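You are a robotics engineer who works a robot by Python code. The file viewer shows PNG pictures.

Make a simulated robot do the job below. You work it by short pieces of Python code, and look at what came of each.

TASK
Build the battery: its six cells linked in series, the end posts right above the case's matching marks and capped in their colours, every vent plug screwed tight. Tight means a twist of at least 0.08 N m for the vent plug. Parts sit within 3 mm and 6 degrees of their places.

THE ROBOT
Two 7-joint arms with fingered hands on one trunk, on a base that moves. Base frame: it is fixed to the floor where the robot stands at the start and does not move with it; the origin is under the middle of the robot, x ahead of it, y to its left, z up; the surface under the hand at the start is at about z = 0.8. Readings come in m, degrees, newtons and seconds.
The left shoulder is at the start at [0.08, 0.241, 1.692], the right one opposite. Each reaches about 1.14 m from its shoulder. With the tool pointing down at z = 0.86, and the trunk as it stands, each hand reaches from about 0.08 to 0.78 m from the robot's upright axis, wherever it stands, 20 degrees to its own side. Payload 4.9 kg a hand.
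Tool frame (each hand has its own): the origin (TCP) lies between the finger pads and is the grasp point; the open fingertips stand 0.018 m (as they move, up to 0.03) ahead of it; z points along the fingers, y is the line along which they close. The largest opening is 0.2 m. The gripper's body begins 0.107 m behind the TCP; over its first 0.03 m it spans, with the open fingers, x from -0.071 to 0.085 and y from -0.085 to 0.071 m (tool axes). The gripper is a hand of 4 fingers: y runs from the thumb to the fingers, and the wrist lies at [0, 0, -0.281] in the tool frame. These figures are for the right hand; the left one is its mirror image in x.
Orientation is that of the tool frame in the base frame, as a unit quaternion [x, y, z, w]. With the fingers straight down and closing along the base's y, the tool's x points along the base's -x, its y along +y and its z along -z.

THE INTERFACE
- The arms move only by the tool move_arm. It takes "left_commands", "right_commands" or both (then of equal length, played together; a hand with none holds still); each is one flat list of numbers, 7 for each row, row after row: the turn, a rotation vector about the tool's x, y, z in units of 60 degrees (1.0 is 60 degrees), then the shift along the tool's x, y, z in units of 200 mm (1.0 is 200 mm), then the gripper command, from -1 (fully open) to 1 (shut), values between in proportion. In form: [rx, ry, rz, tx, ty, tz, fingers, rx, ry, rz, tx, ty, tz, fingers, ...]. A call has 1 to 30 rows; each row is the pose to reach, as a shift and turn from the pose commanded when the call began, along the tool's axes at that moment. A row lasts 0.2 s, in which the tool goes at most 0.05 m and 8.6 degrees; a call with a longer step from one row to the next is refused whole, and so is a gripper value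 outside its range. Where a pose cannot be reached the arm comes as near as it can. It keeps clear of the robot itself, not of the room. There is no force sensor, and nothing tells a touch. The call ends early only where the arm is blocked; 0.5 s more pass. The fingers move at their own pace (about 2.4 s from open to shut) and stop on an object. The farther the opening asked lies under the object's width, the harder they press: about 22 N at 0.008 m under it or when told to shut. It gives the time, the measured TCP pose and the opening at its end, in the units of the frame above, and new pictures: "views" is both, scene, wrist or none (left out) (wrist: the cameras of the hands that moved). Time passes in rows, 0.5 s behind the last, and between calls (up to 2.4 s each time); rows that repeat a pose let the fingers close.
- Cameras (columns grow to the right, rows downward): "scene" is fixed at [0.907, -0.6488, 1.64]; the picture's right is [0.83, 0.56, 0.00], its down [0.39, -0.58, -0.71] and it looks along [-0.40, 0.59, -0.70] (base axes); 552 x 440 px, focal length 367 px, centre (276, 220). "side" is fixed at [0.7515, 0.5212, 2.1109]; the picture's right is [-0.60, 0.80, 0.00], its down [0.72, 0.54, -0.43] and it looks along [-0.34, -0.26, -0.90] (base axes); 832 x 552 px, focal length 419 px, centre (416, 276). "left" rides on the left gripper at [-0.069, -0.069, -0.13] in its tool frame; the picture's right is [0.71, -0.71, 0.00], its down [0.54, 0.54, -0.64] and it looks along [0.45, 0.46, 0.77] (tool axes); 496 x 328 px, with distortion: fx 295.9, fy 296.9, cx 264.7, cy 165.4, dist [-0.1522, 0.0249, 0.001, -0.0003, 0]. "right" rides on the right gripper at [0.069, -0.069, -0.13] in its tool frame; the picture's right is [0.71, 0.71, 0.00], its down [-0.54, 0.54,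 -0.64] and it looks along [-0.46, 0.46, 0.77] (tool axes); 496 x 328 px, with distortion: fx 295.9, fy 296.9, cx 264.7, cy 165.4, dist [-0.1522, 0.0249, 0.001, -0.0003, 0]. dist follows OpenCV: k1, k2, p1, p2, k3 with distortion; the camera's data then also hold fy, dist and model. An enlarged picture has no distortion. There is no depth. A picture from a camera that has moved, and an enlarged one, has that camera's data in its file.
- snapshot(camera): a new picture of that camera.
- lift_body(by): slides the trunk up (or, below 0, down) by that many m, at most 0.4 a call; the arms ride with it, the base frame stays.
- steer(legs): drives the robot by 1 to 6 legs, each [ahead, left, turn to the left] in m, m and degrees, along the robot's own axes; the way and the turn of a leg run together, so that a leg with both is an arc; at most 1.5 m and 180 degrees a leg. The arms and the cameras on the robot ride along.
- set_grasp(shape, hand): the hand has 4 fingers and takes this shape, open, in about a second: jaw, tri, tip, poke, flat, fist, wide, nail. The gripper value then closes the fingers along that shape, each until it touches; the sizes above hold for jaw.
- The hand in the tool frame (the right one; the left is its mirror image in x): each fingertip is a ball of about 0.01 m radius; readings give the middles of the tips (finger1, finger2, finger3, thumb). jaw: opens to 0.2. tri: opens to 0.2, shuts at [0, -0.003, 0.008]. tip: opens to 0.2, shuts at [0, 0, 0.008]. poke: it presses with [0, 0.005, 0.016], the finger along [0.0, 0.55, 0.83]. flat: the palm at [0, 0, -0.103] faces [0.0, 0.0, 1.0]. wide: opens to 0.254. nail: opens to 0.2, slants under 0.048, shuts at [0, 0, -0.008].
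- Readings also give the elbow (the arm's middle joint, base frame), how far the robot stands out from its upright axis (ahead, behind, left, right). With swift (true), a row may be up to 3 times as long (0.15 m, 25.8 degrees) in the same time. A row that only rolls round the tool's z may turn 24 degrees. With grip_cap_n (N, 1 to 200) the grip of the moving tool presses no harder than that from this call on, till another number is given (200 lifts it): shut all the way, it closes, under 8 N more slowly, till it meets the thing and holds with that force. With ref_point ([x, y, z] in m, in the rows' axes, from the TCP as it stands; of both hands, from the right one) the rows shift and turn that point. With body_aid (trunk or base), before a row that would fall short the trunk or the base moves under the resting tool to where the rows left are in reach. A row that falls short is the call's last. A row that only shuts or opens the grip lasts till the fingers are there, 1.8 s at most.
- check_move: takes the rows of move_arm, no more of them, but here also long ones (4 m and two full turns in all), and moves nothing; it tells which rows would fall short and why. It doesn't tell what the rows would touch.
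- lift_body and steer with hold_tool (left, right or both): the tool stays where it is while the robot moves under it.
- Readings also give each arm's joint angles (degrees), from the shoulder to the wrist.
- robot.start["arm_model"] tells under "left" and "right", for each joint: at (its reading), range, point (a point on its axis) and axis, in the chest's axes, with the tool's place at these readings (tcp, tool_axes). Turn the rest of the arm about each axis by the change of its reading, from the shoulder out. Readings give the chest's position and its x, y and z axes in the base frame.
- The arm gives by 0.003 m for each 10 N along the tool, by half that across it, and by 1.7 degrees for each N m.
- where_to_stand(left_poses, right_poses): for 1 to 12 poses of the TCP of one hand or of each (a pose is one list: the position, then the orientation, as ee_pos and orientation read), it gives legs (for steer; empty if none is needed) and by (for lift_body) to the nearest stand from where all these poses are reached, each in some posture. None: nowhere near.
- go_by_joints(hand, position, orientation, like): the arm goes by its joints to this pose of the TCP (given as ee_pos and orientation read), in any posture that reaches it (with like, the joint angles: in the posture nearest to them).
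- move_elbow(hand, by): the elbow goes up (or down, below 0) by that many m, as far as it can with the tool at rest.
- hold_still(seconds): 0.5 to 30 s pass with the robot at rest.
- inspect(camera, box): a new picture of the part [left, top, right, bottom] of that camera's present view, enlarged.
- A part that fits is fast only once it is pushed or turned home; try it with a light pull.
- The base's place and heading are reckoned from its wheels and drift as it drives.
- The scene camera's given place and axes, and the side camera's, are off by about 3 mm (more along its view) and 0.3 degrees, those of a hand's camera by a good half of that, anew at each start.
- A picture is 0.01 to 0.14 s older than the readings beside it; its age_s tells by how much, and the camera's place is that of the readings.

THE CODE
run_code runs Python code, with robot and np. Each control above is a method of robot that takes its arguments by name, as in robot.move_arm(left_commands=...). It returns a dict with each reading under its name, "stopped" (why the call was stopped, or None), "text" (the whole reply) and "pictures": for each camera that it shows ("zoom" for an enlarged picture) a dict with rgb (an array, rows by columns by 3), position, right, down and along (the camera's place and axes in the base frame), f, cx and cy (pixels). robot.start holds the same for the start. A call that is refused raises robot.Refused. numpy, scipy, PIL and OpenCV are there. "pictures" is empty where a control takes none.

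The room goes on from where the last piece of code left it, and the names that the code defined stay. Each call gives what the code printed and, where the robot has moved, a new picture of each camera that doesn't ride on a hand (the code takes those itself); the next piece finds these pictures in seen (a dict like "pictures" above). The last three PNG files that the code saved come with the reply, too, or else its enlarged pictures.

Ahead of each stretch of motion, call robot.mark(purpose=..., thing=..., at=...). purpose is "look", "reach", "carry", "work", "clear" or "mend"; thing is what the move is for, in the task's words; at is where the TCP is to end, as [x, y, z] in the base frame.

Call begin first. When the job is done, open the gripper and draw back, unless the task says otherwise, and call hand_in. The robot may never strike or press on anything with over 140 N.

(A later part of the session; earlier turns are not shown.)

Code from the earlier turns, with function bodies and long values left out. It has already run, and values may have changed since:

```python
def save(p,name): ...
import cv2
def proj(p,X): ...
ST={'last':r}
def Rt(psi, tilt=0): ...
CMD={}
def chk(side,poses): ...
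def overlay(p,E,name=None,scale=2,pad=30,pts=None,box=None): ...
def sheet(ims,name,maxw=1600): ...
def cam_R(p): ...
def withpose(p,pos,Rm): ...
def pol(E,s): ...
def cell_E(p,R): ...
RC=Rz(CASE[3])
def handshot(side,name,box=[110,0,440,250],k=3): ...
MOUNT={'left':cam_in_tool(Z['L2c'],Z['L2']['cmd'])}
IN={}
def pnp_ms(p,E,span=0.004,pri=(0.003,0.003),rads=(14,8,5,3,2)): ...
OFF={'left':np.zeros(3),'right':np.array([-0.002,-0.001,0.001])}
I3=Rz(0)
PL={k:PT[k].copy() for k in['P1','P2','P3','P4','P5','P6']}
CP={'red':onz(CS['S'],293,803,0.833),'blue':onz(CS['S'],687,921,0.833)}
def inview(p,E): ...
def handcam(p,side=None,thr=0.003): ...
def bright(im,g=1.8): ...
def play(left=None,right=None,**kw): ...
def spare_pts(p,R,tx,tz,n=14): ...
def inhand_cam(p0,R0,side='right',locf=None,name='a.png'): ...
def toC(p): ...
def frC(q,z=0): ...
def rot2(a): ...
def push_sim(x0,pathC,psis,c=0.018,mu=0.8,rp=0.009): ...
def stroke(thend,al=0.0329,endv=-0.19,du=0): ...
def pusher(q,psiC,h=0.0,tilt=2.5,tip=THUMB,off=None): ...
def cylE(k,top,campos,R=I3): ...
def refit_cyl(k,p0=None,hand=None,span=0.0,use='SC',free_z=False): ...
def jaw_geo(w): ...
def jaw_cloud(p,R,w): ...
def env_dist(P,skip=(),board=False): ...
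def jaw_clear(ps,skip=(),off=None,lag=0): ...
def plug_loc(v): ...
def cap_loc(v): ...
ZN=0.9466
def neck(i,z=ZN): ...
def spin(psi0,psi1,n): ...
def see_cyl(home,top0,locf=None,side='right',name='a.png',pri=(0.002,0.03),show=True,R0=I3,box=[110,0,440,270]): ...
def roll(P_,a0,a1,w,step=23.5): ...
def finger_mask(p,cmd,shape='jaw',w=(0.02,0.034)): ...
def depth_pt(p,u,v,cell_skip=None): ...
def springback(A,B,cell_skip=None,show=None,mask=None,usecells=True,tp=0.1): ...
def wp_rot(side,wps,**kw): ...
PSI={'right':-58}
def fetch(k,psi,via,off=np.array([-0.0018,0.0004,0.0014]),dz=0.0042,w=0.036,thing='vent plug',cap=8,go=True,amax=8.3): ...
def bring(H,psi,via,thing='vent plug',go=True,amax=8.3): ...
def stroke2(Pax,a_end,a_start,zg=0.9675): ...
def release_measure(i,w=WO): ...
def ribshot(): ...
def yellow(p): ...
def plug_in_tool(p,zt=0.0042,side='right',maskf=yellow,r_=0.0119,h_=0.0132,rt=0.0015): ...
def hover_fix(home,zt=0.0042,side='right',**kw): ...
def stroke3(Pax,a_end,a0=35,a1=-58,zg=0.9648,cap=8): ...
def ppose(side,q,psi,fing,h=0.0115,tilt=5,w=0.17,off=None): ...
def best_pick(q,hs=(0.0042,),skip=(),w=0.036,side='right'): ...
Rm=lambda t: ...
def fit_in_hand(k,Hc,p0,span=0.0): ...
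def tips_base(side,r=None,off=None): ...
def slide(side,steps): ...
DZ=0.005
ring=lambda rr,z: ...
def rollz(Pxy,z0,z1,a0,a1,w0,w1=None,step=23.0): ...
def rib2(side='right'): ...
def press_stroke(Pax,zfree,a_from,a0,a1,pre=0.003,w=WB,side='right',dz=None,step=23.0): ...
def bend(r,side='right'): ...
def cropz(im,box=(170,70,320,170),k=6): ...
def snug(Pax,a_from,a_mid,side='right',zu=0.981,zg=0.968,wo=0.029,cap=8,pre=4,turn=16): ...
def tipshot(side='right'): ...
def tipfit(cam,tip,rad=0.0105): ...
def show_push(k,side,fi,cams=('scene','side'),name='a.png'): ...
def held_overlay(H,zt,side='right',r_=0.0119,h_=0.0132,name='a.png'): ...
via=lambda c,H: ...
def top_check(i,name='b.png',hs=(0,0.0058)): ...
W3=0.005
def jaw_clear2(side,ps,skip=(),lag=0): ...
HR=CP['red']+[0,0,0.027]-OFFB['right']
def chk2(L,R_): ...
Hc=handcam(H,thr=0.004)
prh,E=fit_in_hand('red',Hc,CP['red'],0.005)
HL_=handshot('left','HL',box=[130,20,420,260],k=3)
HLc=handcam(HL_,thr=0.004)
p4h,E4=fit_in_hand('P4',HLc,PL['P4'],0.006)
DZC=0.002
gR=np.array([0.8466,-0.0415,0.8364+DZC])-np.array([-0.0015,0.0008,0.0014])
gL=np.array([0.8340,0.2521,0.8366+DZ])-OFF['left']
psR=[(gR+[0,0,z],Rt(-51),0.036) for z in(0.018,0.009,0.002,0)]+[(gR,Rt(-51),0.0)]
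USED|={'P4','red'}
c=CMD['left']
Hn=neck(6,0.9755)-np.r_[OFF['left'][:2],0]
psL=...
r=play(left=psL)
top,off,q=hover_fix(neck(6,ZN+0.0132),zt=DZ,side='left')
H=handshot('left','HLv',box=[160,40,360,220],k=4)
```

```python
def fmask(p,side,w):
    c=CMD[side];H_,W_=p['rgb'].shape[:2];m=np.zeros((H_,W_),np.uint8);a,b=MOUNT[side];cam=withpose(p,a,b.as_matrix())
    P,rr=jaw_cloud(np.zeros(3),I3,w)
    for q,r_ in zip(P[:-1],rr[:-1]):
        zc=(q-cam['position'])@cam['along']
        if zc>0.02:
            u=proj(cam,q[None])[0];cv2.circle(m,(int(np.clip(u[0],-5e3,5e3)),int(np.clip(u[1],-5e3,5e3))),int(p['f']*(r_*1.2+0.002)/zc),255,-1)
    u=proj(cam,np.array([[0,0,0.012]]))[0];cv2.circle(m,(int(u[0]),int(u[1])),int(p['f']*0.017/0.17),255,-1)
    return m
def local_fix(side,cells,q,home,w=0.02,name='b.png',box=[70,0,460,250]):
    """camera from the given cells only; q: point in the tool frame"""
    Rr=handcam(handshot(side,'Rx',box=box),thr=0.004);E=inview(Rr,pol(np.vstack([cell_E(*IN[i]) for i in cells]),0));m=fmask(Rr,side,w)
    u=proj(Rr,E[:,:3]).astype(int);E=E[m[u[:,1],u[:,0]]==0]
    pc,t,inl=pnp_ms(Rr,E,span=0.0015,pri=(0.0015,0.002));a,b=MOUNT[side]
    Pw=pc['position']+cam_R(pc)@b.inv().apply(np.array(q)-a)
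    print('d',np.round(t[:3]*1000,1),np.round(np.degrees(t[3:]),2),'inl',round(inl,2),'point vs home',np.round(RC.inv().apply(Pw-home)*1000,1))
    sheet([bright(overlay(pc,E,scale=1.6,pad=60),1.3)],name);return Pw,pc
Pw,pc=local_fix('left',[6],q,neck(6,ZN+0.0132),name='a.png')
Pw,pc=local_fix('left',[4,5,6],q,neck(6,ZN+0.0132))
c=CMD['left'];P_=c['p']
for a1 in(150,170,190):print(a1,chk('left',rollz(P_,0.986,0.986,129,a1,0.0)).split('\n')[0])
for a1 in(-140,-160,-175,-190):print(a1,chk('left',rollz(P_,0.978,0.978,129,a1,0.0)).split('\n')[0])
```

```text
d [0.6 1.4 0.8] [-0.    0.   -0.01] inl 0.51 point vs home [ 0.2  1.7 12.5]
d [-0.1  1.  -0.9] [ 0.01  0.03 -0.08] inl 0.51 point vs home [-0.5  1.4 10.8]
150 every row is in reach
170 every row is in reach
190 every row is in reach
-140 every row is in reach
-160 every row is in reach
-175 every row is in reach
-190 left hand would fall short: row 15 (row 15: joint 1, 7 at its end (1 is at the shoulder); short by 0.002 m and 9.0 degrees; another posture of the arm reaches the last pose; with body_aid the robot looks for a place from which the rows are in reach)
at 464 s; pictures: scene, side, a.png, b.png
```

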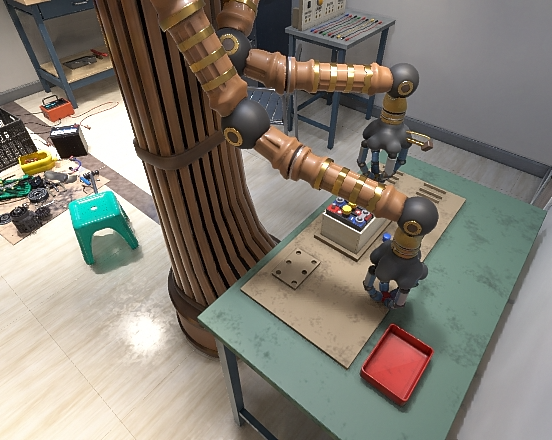

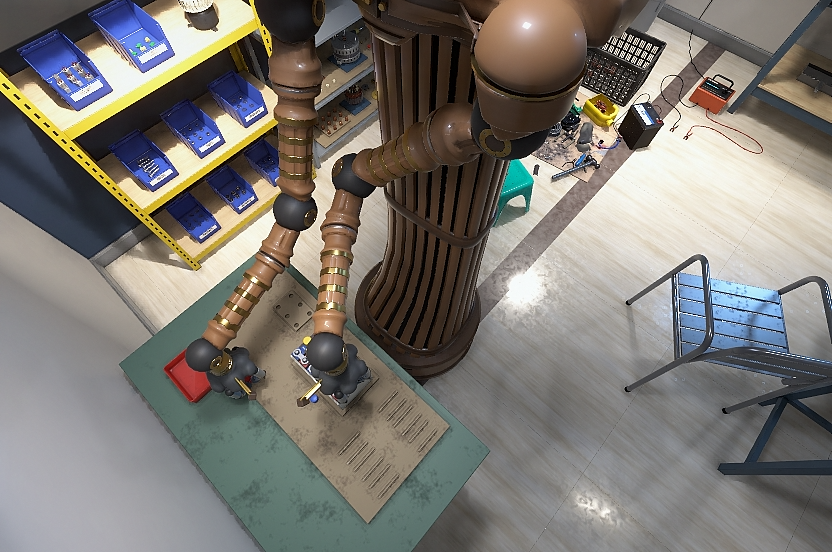

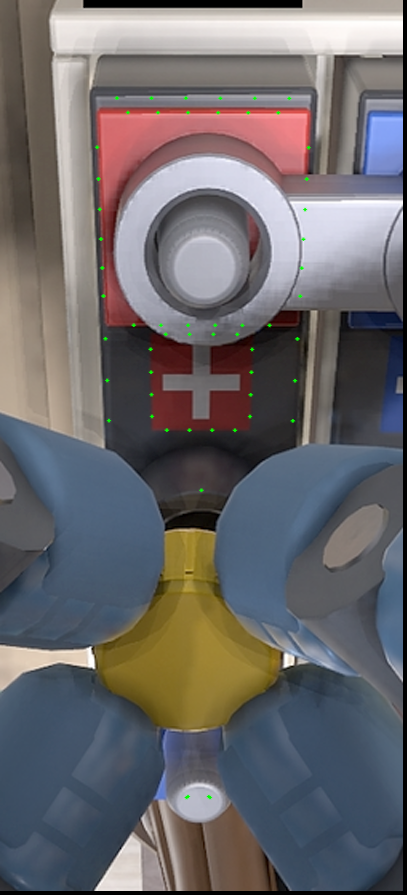

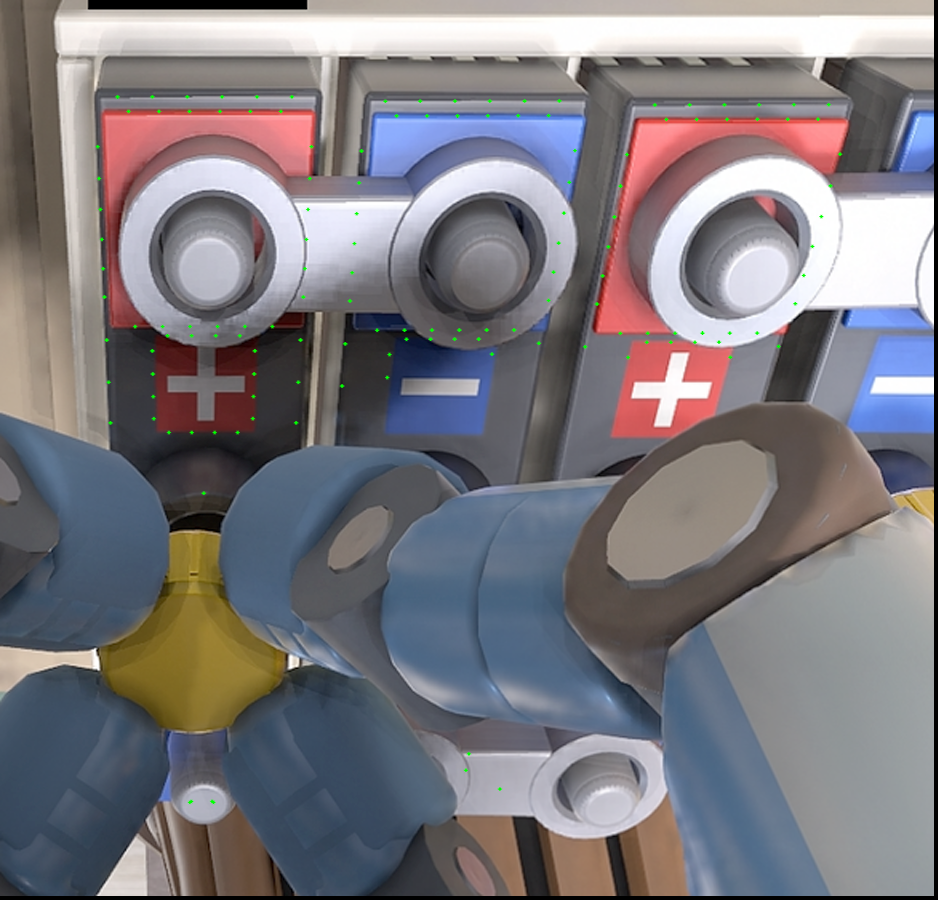

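```python
c=CMD['left'];Pax=c['p']+RC.apply([0.0002,-0.0016,0]);Pax[2]=0.9672
ps=[(Pax+[0,0,0.007],Rt(132),0.0),(Pax+[0,0,0.002],Rt(134),0.0),(Pax,Rt(134),0.0),(Pax,Rt(131),0.0),(Pax,Rt(128),0.0)]
robot.mark(purpose='carry',thing='vent plug',at=Pax.tolist())
r=play(left=ps);print(r['left_fingertips']);PSI['left']=128;bend(r,'left')
H=handshot('left','HLv',box=[160,40,360,220],k=4);q=plug_in_tool(H,DZ,'left')
Pw,pc=local_fix('left',[4,5,6],q,neck(6,ZN+0.0132))
H6=handshot('left','H6',box=[228,75,308,185],k=6);sheet([bright(cv2.resize(np.asarray(H6['rgb']).astype(np.uint8),None,fx=1.5,fy=1.5,interpolation=cv2.INTER_CUBIC),1.6)],'a.png')
top_check(6,'c.png')
print(chk('left',rollz(Pax,0.986,0.986,128,200,0.0)+rollz(Pax,0.978,0.978,200,-125,0.0)).split('\n')[0])
```

```text
t=465.2 left rows=5 pos=[0.6792 0.2327 0.9702] err_mm=[-0.6  0.5  3. ] rot_err=[0.33 0.11 0.17] w=0.0198 j=[-84.0, 47.9, 112.7, 107.8, -43.5, -85.9, 94.0]
[[-0.0191, -0.0004, 0.0085], [0.0022, 0.0192, 0.0085], [0.0191, -0.0003, 0.0075], [-0.0001, -0.0176, 0.0071]]
bend mm [-0.4  2.2  0.3  0.1] mean 0.55 radius [19.1 19.3 19.1 17.6]
plug in tool [0.7 0.8] res [ 0.8 -0.8 -0.3  0.3]
d [-1.5 -2.  -4.8] [ 0.01 -0.02 -0.02] inl 0.41 point vs home [-2.1 -3.5 -1.5]
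every row is in reach
at 465 s; pictures: scene, side, b.png, a.png, c.png
```

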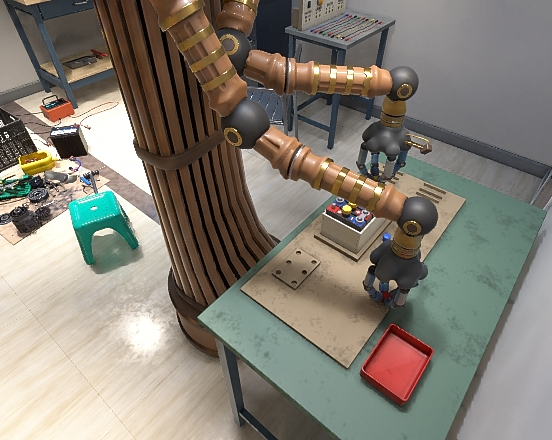

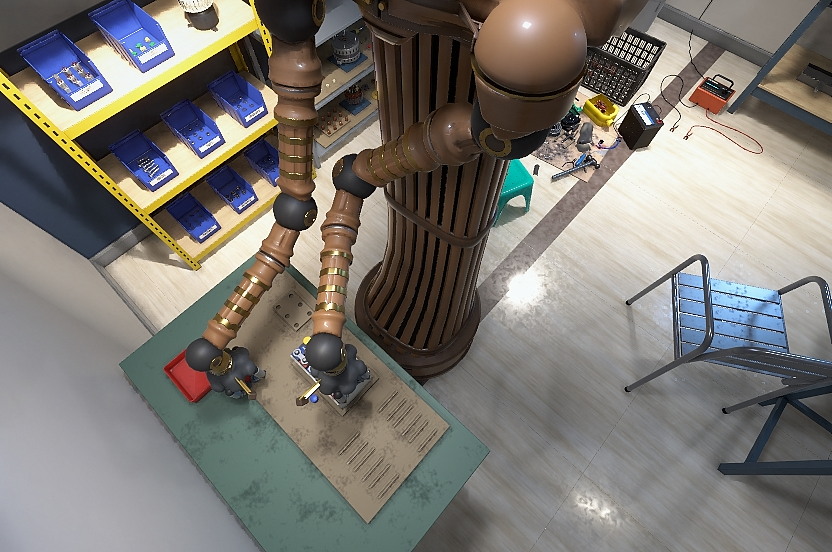

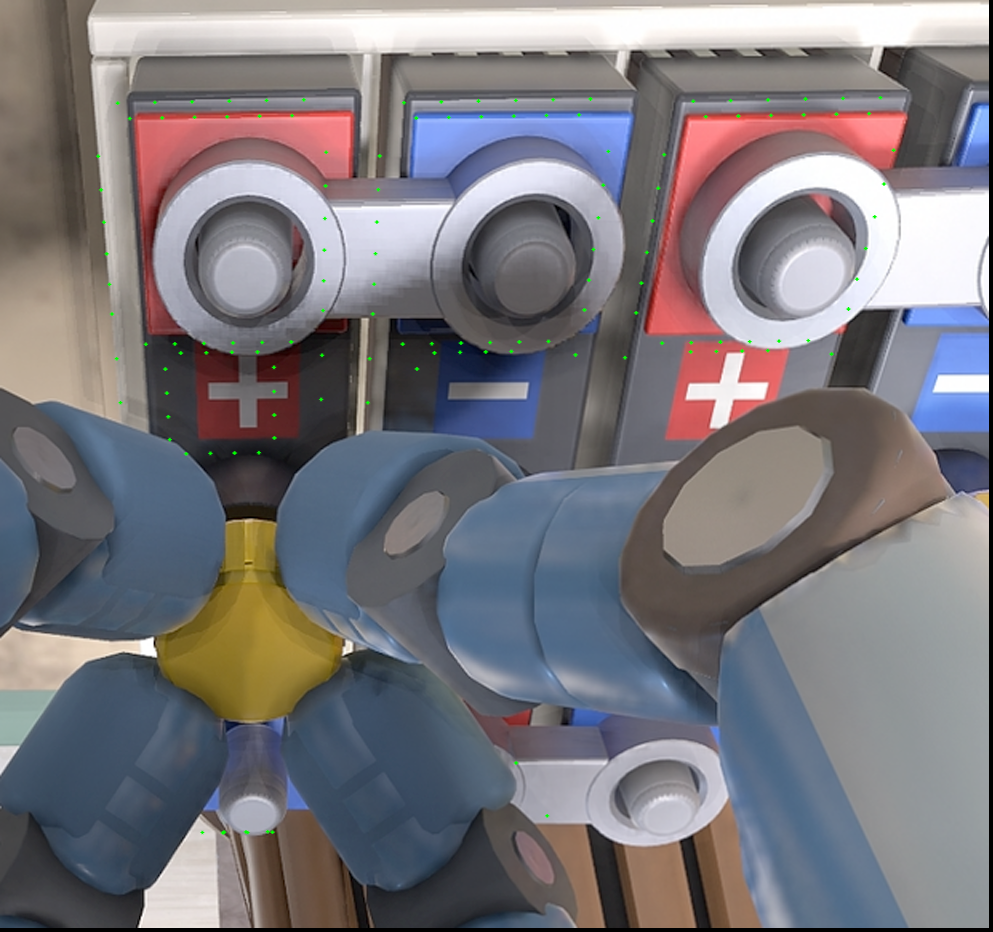

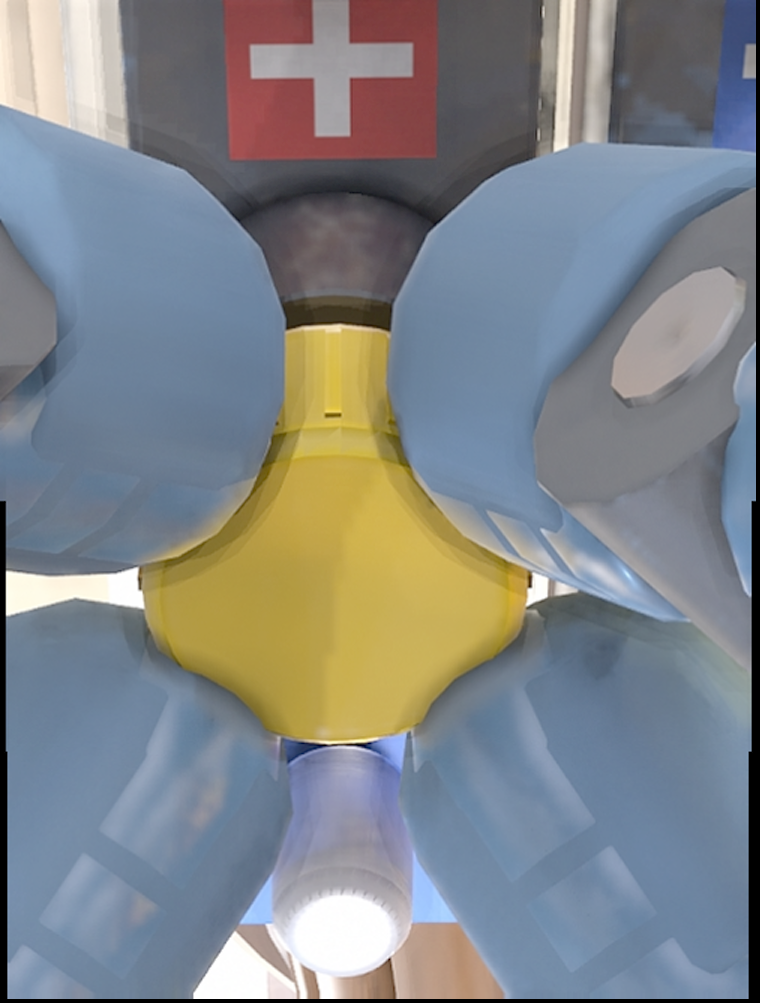

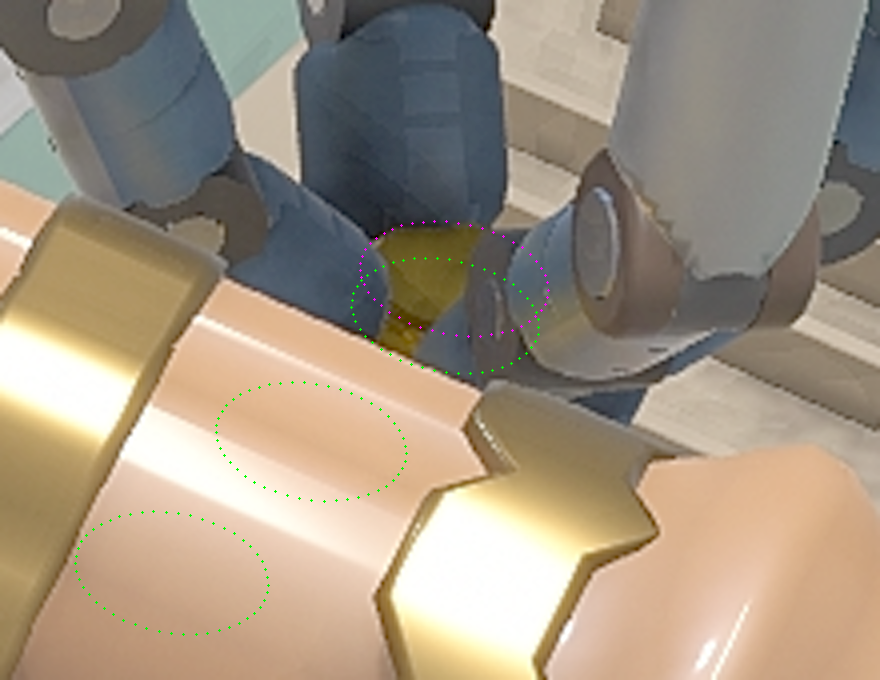

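```python
ps=[(Pax+[0,0,0.002],Rt(129),0.0),(Pax+[0,0,0.002],Rt(129),0.030),(Pax+[0,0,0.010],Rt(129),0.030),(Pax+[0,0,0.0195],Rt(129),0.030)]
robot.mark(purpose='work',thing='vent plug',at=ps[-1][0].tolist())
r=play(left=ps);print(r['left_fingertips']);PSI['left']=129
H6=handshot('left','H6',box=[205,55,325,185],k=6);save(H6,'a.png');top_check(6)
```

```text
t=467.3 left rows=4 pos=[0.6793 0.2311 0.987 ] err_mm=[-0.5 -1.1  0.3] rot_err=[ 0.07  0.15 -0.1 ] w=0.0292 j=[-84.0, 49.1, 112.0, 110.0, -44.4, -87.4, 93.8]
[[-0.0237, -0.0003, 0.0086], [0.0005, 0.0242, 0.0076], [0.0252, 0.0004, 0.0082], [-0.0007, -0.024, 0.0075]]
at 467 s; pictures: scene, side, a.png, b.png
```

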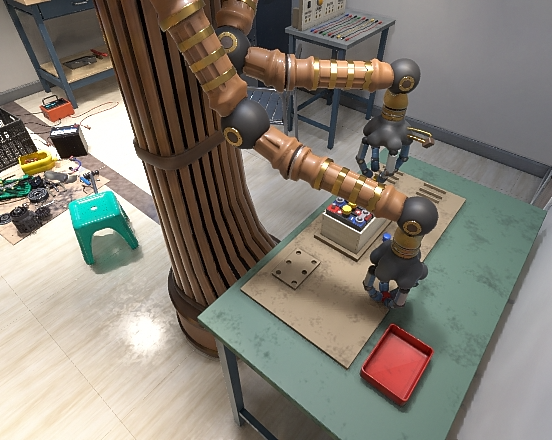

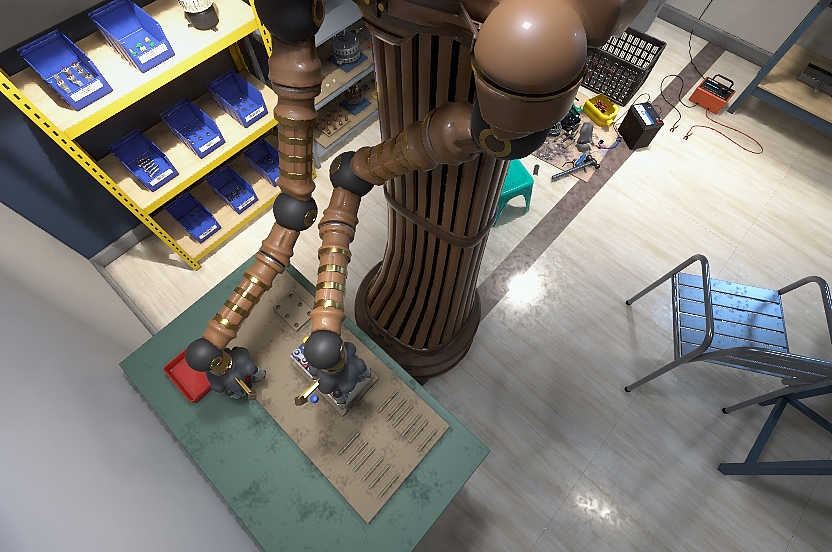

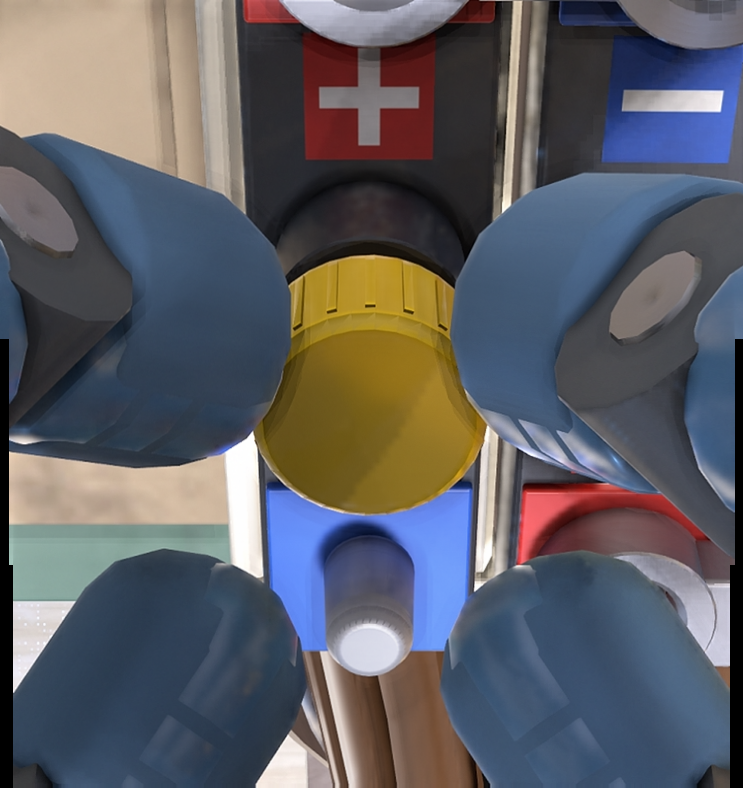

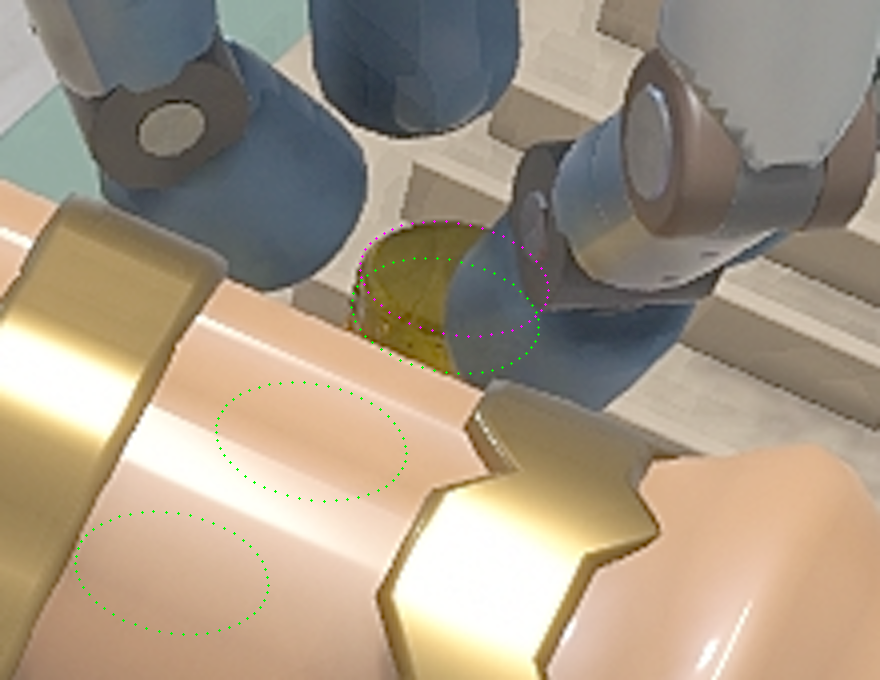

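```python
c=CMD['left'];Pax=c['p'].copy()
ps=rollz(Pax,c['p'][2],c['p'][2],129,198,0.030,W3)+[(np.r_[Pax[:2],0.9825],Rt(198),W3),(np.r_[Pax[:2],0.9782],Rt(198),W3)]
ps2=rollz(Pax,0.9782,0.9755,198,-127,W3)
t=chk('left',ps+ps2);print(len(ps+ps2),t.split('\n')[0]);assert t.startswith('every')
robot.mark(purpose='work',thing='vent plug',at=ps2[-1][0].tolist())
r=play(left=ps);bend(r,'left');rb=[rib2('left')];print(r['left_elbow'])
r=play(left=ps2);bend(r,'left');PSI['left']=-127;rb.append(rib2('left'));print(r['left_elbow'],r['right_elbow'])
sheet(rb+[cropz(x,box=(190,70,340,170),k=3) for x in rb],'a.png',1010)
```

```text
22 every row is in reach
t=469.0 left rows=6 pos=[0.6805 0.2332 0.9805] err_mm=[0.7 1.  2.3] rot_err=[0.29 0.21 0.07] w=0.0043 j=[-83.9, 48.9, 112.3, 109.1, -44.4, -86.7, 163.3]
bend mm [-0.1 -1.2 -0.2  0.1] mean -0.35 radius [12.  12.8 13.1 12.6]
[0.3227, 0.0187, 1.3156]
t=472.7 left rows=16 pos=[0.6799 0.2323 0.9783] err_mm=[0.1 0.1 2.8] rot_err=[ 0.18  0.18 -0.09] w=0.0057 j=[-107.4, 8.0, 99.5, 108.7, -8.4, -107.2, -121.6]
bend mm [-0.1 -0.1 -0.5 -0.5] mean -0.3 radius [12.  13.3 12.9 11.2]
[0.2721, 0.2767, 1.1769] [0.4445, -0.0856, 1.2206]
at 473 s; pictures: scene, side, a.png
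```

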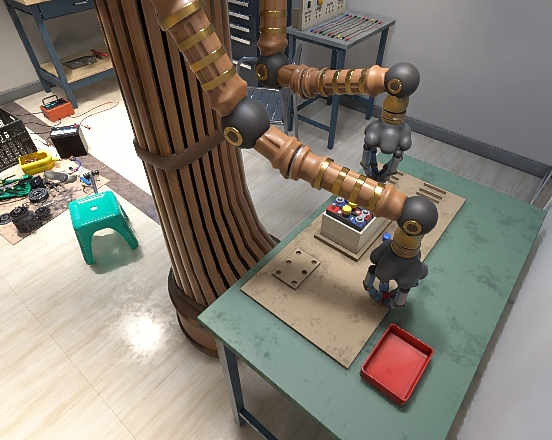

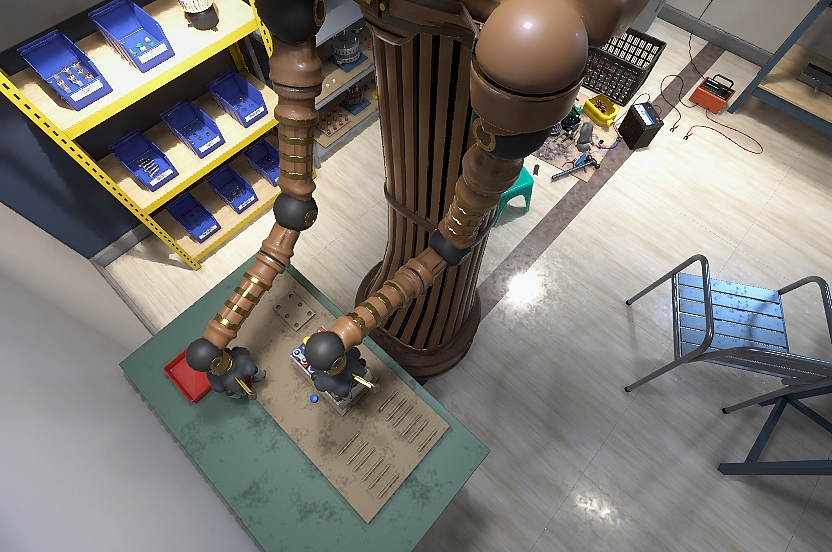

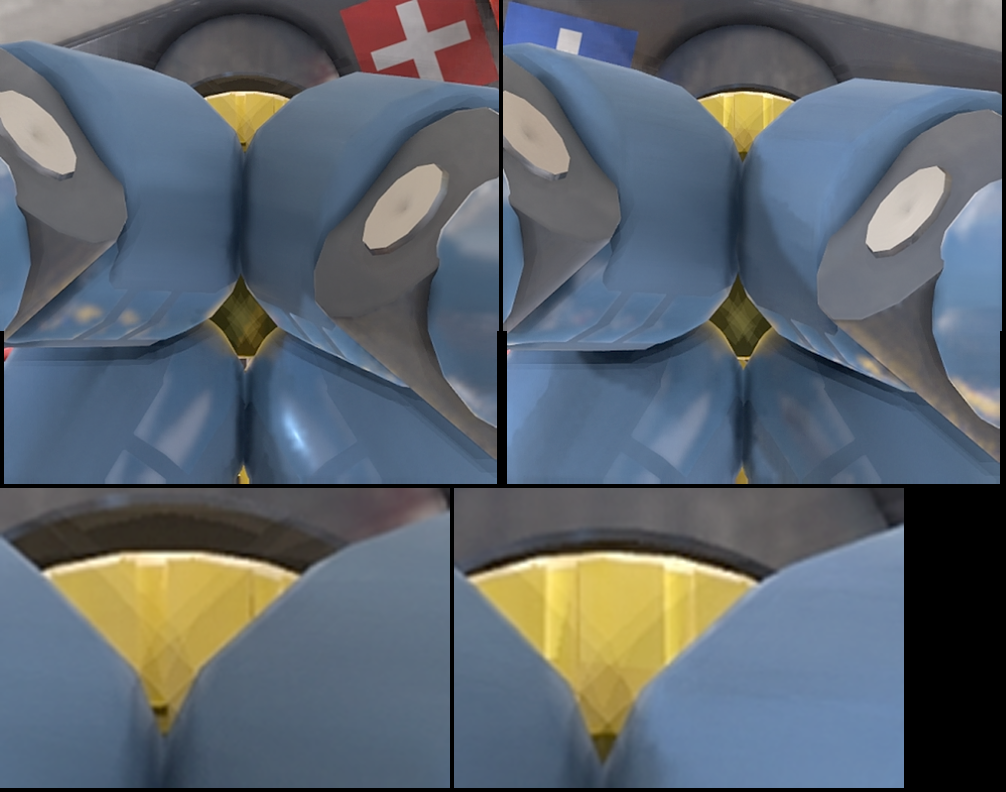

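```python
ps,ps2=press_stroke(Pax,0.9786,-127,158,-167,pre=0.004,w=W3)
t=chk('left',ps+ps2[:10]);print(len(ps),len(ps2),t.split('\n')[0]);assert t.startswith('every')
robot.mark(purpose='work',thing='vent plug',at=ps2[-1][0].tolist())
r=play(left=ps);rb=[rib2('left')];print(r['left_elbow'])
t=chk('left',ps2);print(t.split('\n')[0]);assert t.startswith('every')
r=play(left=ps2);bend(r,'left');PSI['left']=-167;rb.append(rib2('left'));print(r['left_elbow'])
sheet(rb+[cropz(x,box=(170,70,320,170),k=3) for x in rb],'a.png',1010)
```

```text
16 16 every row is in reach
t=476.7 left rows=16 pos=[0.6785 0.2334 0.9794] err_mm=[-1.3  1.2  4.8] rot_err=[0.03 0.16 0.4 ] w=0.0059 j=[-83.5, 49.2, 112.7, 109.0, -44.4, -86.3, 123.0]
[0.3243, 0.023, 1.3154]
every row is in reach
t=480.4 left rows=16 pos=[0.6802 0.2336 0.976 ] err_mm=[0.4 1.4 4.1] rot_err=[-0.11  0.23  0.24] w=0.0055 j=[-107.4, 8.8, 100.4, 108.6, -8.9, -106.8, -162.5]
bend mm [ 1.2 -0.3 -0.2  1. ] mean 0.42 radius [12.7 12.9 13.2 12.3]
[0.2721, 0.2713, 1.1785]
at 480 s; pictures: scene, side, a.png
```

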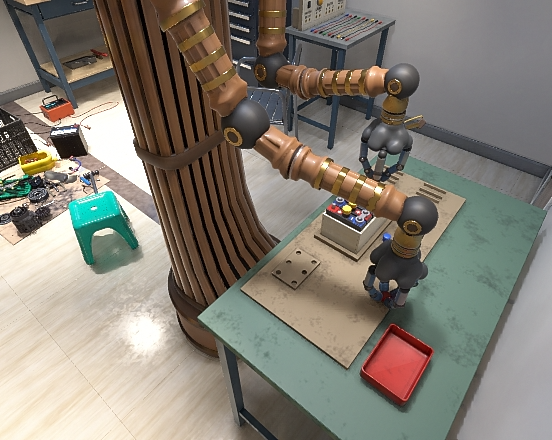

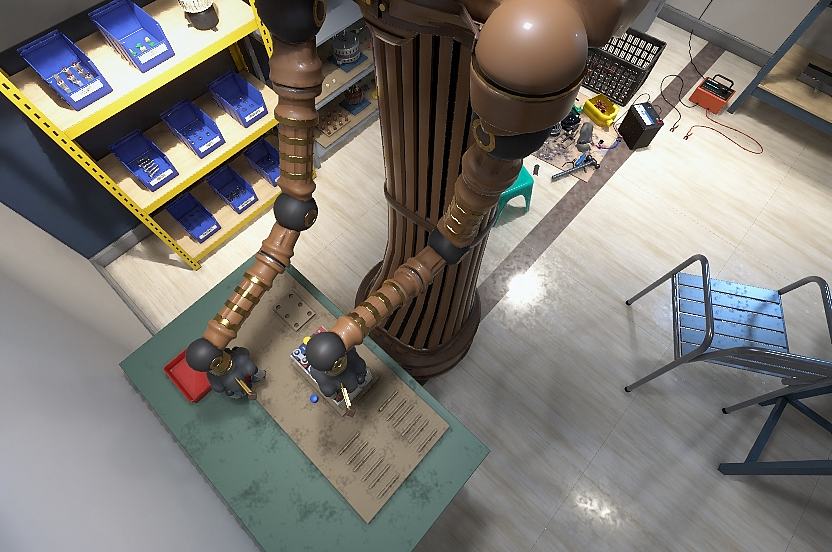

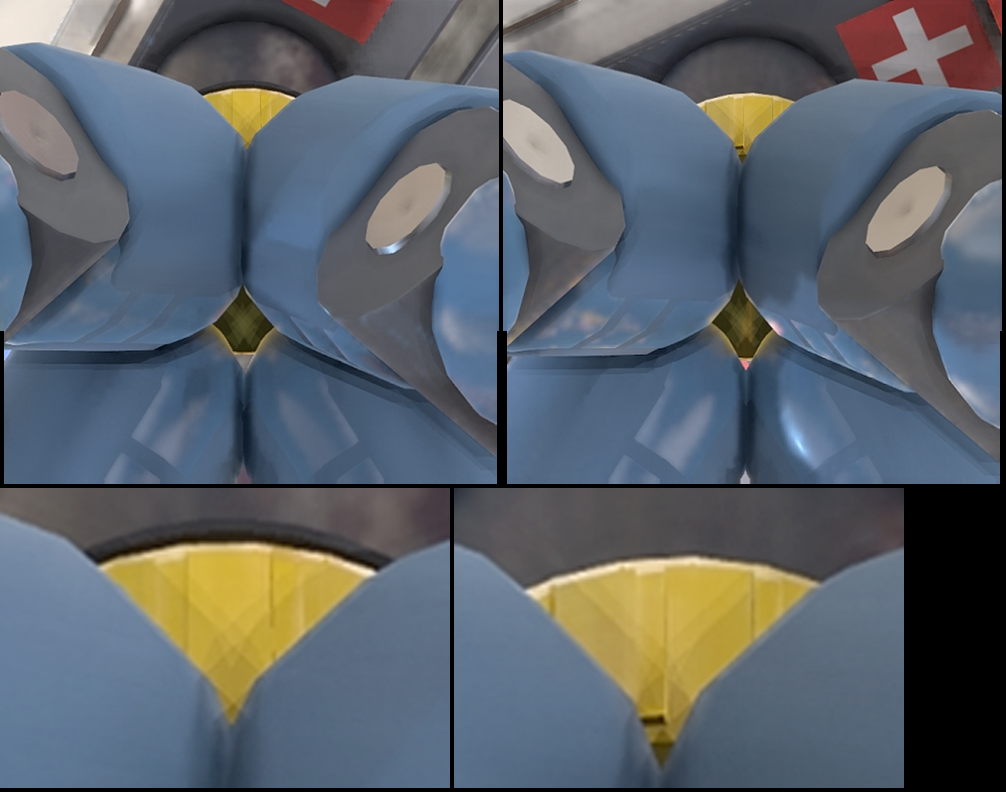

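```python
ps,ps2=press_stroke(Pax,0.9762,-167,22,-136.5,pre=0.0072,w=W3,dz=0.0008,step=22)
t=chk('left',ps+ps2);print(len(ps),len(ps2),t.split('\n')[0]);assert t.startswith('every')
robot.mark(purpose='work',thing='vent plug',at=ps2[-1][0].tolist())
r=play(left=ps);bend(r,'left');rb=[rib2('left')]
r=play(left=ps2);print(r['left_fingertips']);bend(r,'left');PSI['left']=-136.5;rb.append(rib2('left'));print(r['left_elbow'])
sheet(rb+[cropz(x,box=(170,70,320,170),k=3) for x in rb],'a.png',1010)
```

```text
12 9 every row is in reach
t=483.5 left rows=12 pos=[0.6791 0.2329 0.9766] err_mm=[-0.7  0.7  7.6] rot_err=[0.22 0.13 0.27] w=0.0064 j=[-83.6, 48.6, 112.3, 108.4, -44.2, -86.4, -12.3]
bend mm [ 0.  -0.9 -0.6  1. ] mean -0.12 radius [12.5 13.5 12.1 12.3]
t=486.0 left rows=9 pos=[0.6809 0.2342 0.9756] err_mm=[1.1 2.  7.4] rot_err=[-0.05 -0.11  0.45] w=0.0046 j=[-100.5, 16.7, 100.2, 108.6, -17.0, -104.7, -140.5]
[[-0.0111, -0.0005, 0.0074], [0.001, 0.0142, 0.0094], [0.0094, -0.0017, 0.0076], [0.0004, -0.0137, 0.0086]]
bend mm [-0.5  1.   1.7 -0.4] mean 0.45 radius [11.1 14.2  9.6 13.7]
[0.2704, 0.2151, 1.1914]
at 486 s; pictures: scene, side, a.png
```

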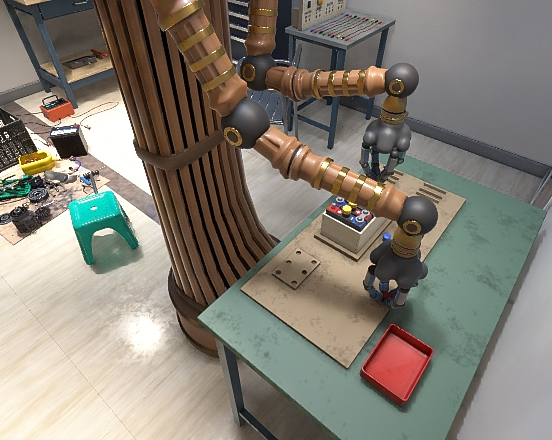

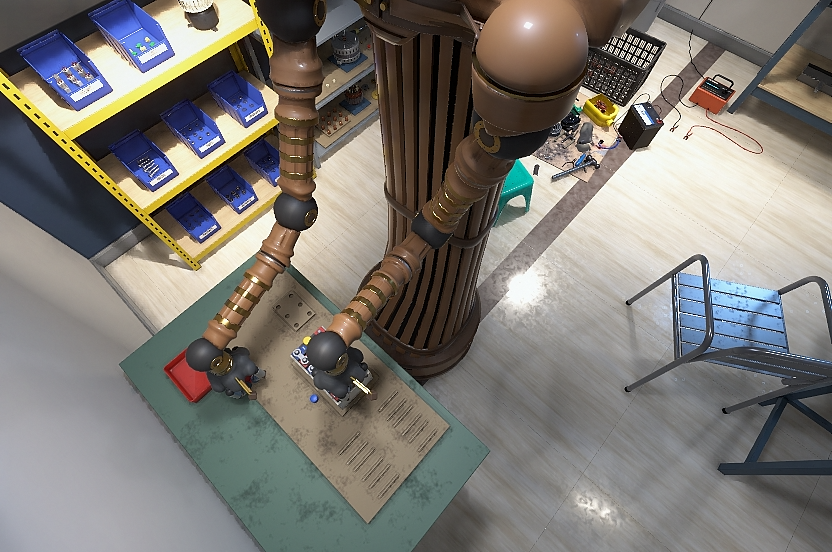

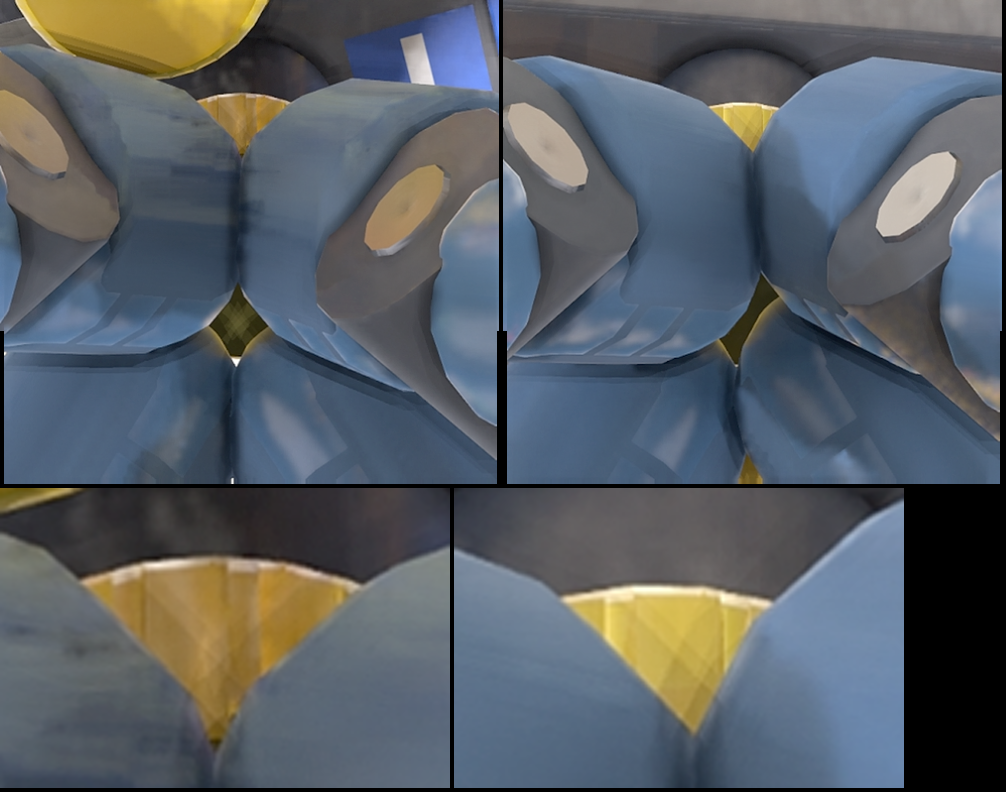

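```python
rb=snug(Pax,-136.5,-141,side='left',zu=0.982,zg=0.9685,pre=4.5,turn=20,wo=0.029,cap=9)
print(ST['last']['left_fingertips'])
sheet(rb+[cropz(x,box=(170,100,330,210),k=3) for x in rb],'a.png',1010)
LD=handcam(handshot('left','LD',box=[20,0,480,150],k=3),thr=0.004);save(LD,'b.png')
```

```text
t=488.6 left rows=6 pos=[0.6804 0.2331 0.9701] err_mm=[0.6 0.9 1.6] rot_err=[ 0.14  0.32 -0.02] w=0.0178 j=[-98.7, 20.9, 102.0, 107.9, -21.0, -102.5, -145.3]
bend mm [-0.1  0.3  0.3  0.1] mean 0.15 radius [17.  17.2 18.6 17.2]
t=489.6 left rows=3 pos=[0.6808 0.2332 0.9701] err_mm=[1.  1.  3.6] rot_err=[0.16 0.03 0.07] w=0.0177 j=[-102.5, 15.4, 100.9, 107.9, -15.8, -104.2, -159.0]
bend mm [1.  1.6 1.7 0.1] mean 1.1 radius [15.7 17.1 16.6 16.2]
[[-0.0157, 0.001, 0.0057], [0.0016, 0.017, 0.0067], [0.0165, -0.0017, 0.0067], [-0.0001, -0.0162, 0.0074]]
at 490 s; pictures: scene, side, a.png, b.png
```

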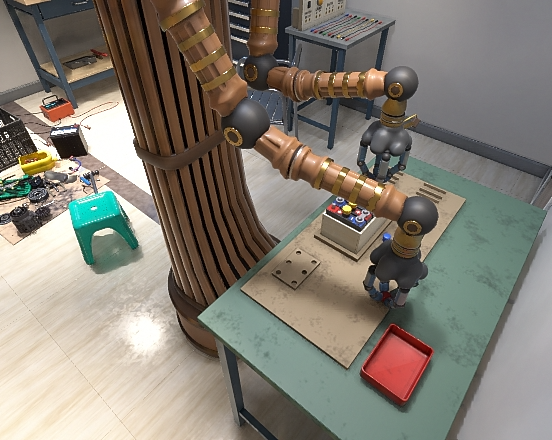

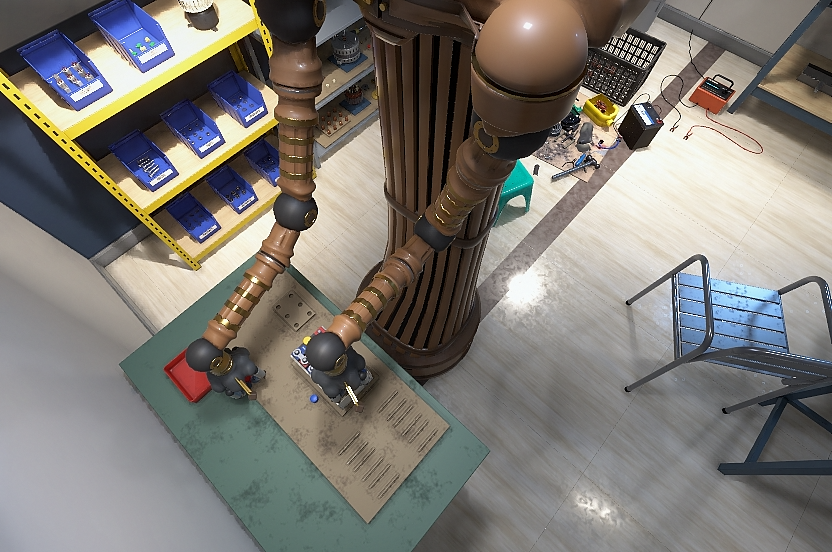

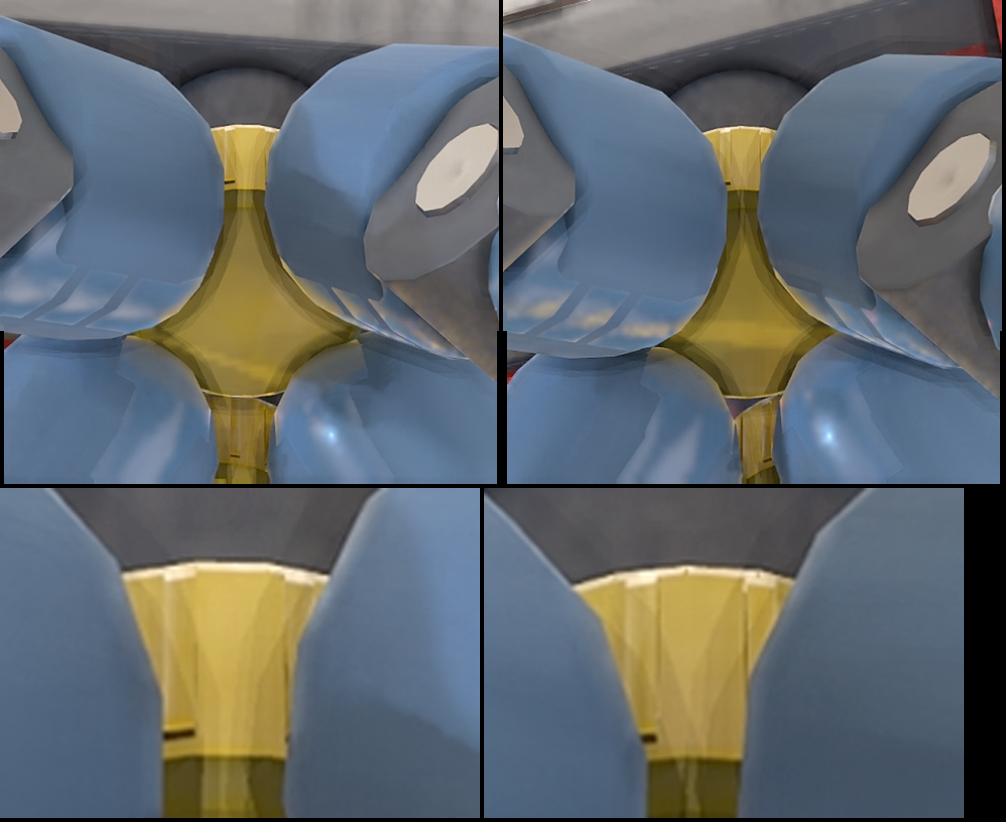

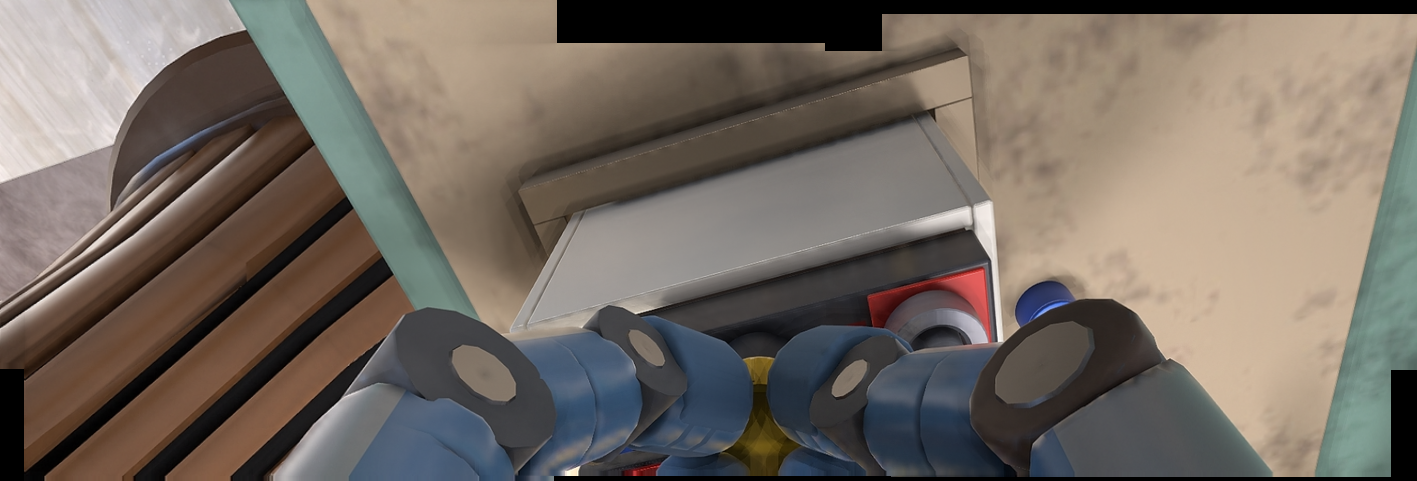

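```python
c=CMD['left'];TA=tipshot('left')
robot.mark(purpose='clear',thing='vent plug',at=(c['p']+[0,0,0.03]).tolist())
r=play(left=[(c['p'],c['R'],0.0235)]);bend(r,'left');print(r['left_fingertips'])
UL=handcam(handshot('left','UL',box=[20,0,480,150],k=3),thr=0.004);TB=tipshot('left')
m_=fmask(LD,'left',0.016)|fmask(LD,'left',0.026)
x=springback(LD,UL,6,'c.png',mask=m_,usecells=False)
sheet([bright(np.asarray(t_['rgb']).astype(np.uint8),1.2) for t_ in(TA,TB)],'a.png',2000)
```

```text
t=490.7 left rows=1 pos=[0.6803 0.2325 0.9675] err_mm=[0.5 0.3 1. ] rot_err=[ 0.1  -0.06  0.07] w=0.024 j=[-102.5, 15.3, 101.0, 107.8, -15.6, -104.1, -159.1]
bend mm [ 0.5  1.5  1.4 -0.1] mean 0.82 radius [17.4 18.  18.6 19.3]
[[-0.0174, 0.0005, 0.006], [0.0015, 0.0179, 0.0055], [0.0185, -0.0014, 0.0065], [0.0001, -0.0193, 0.0076]]
n 0 288 inl 0 230 shift mm [ 0.13 -0.29 -1.1 ] rot deg [-0.132  0.058 -0.098] +- 0.004 => twist Nm 0.057 push N 3.7
at 491 s; pictures: scene, side, c.png, a.png
```

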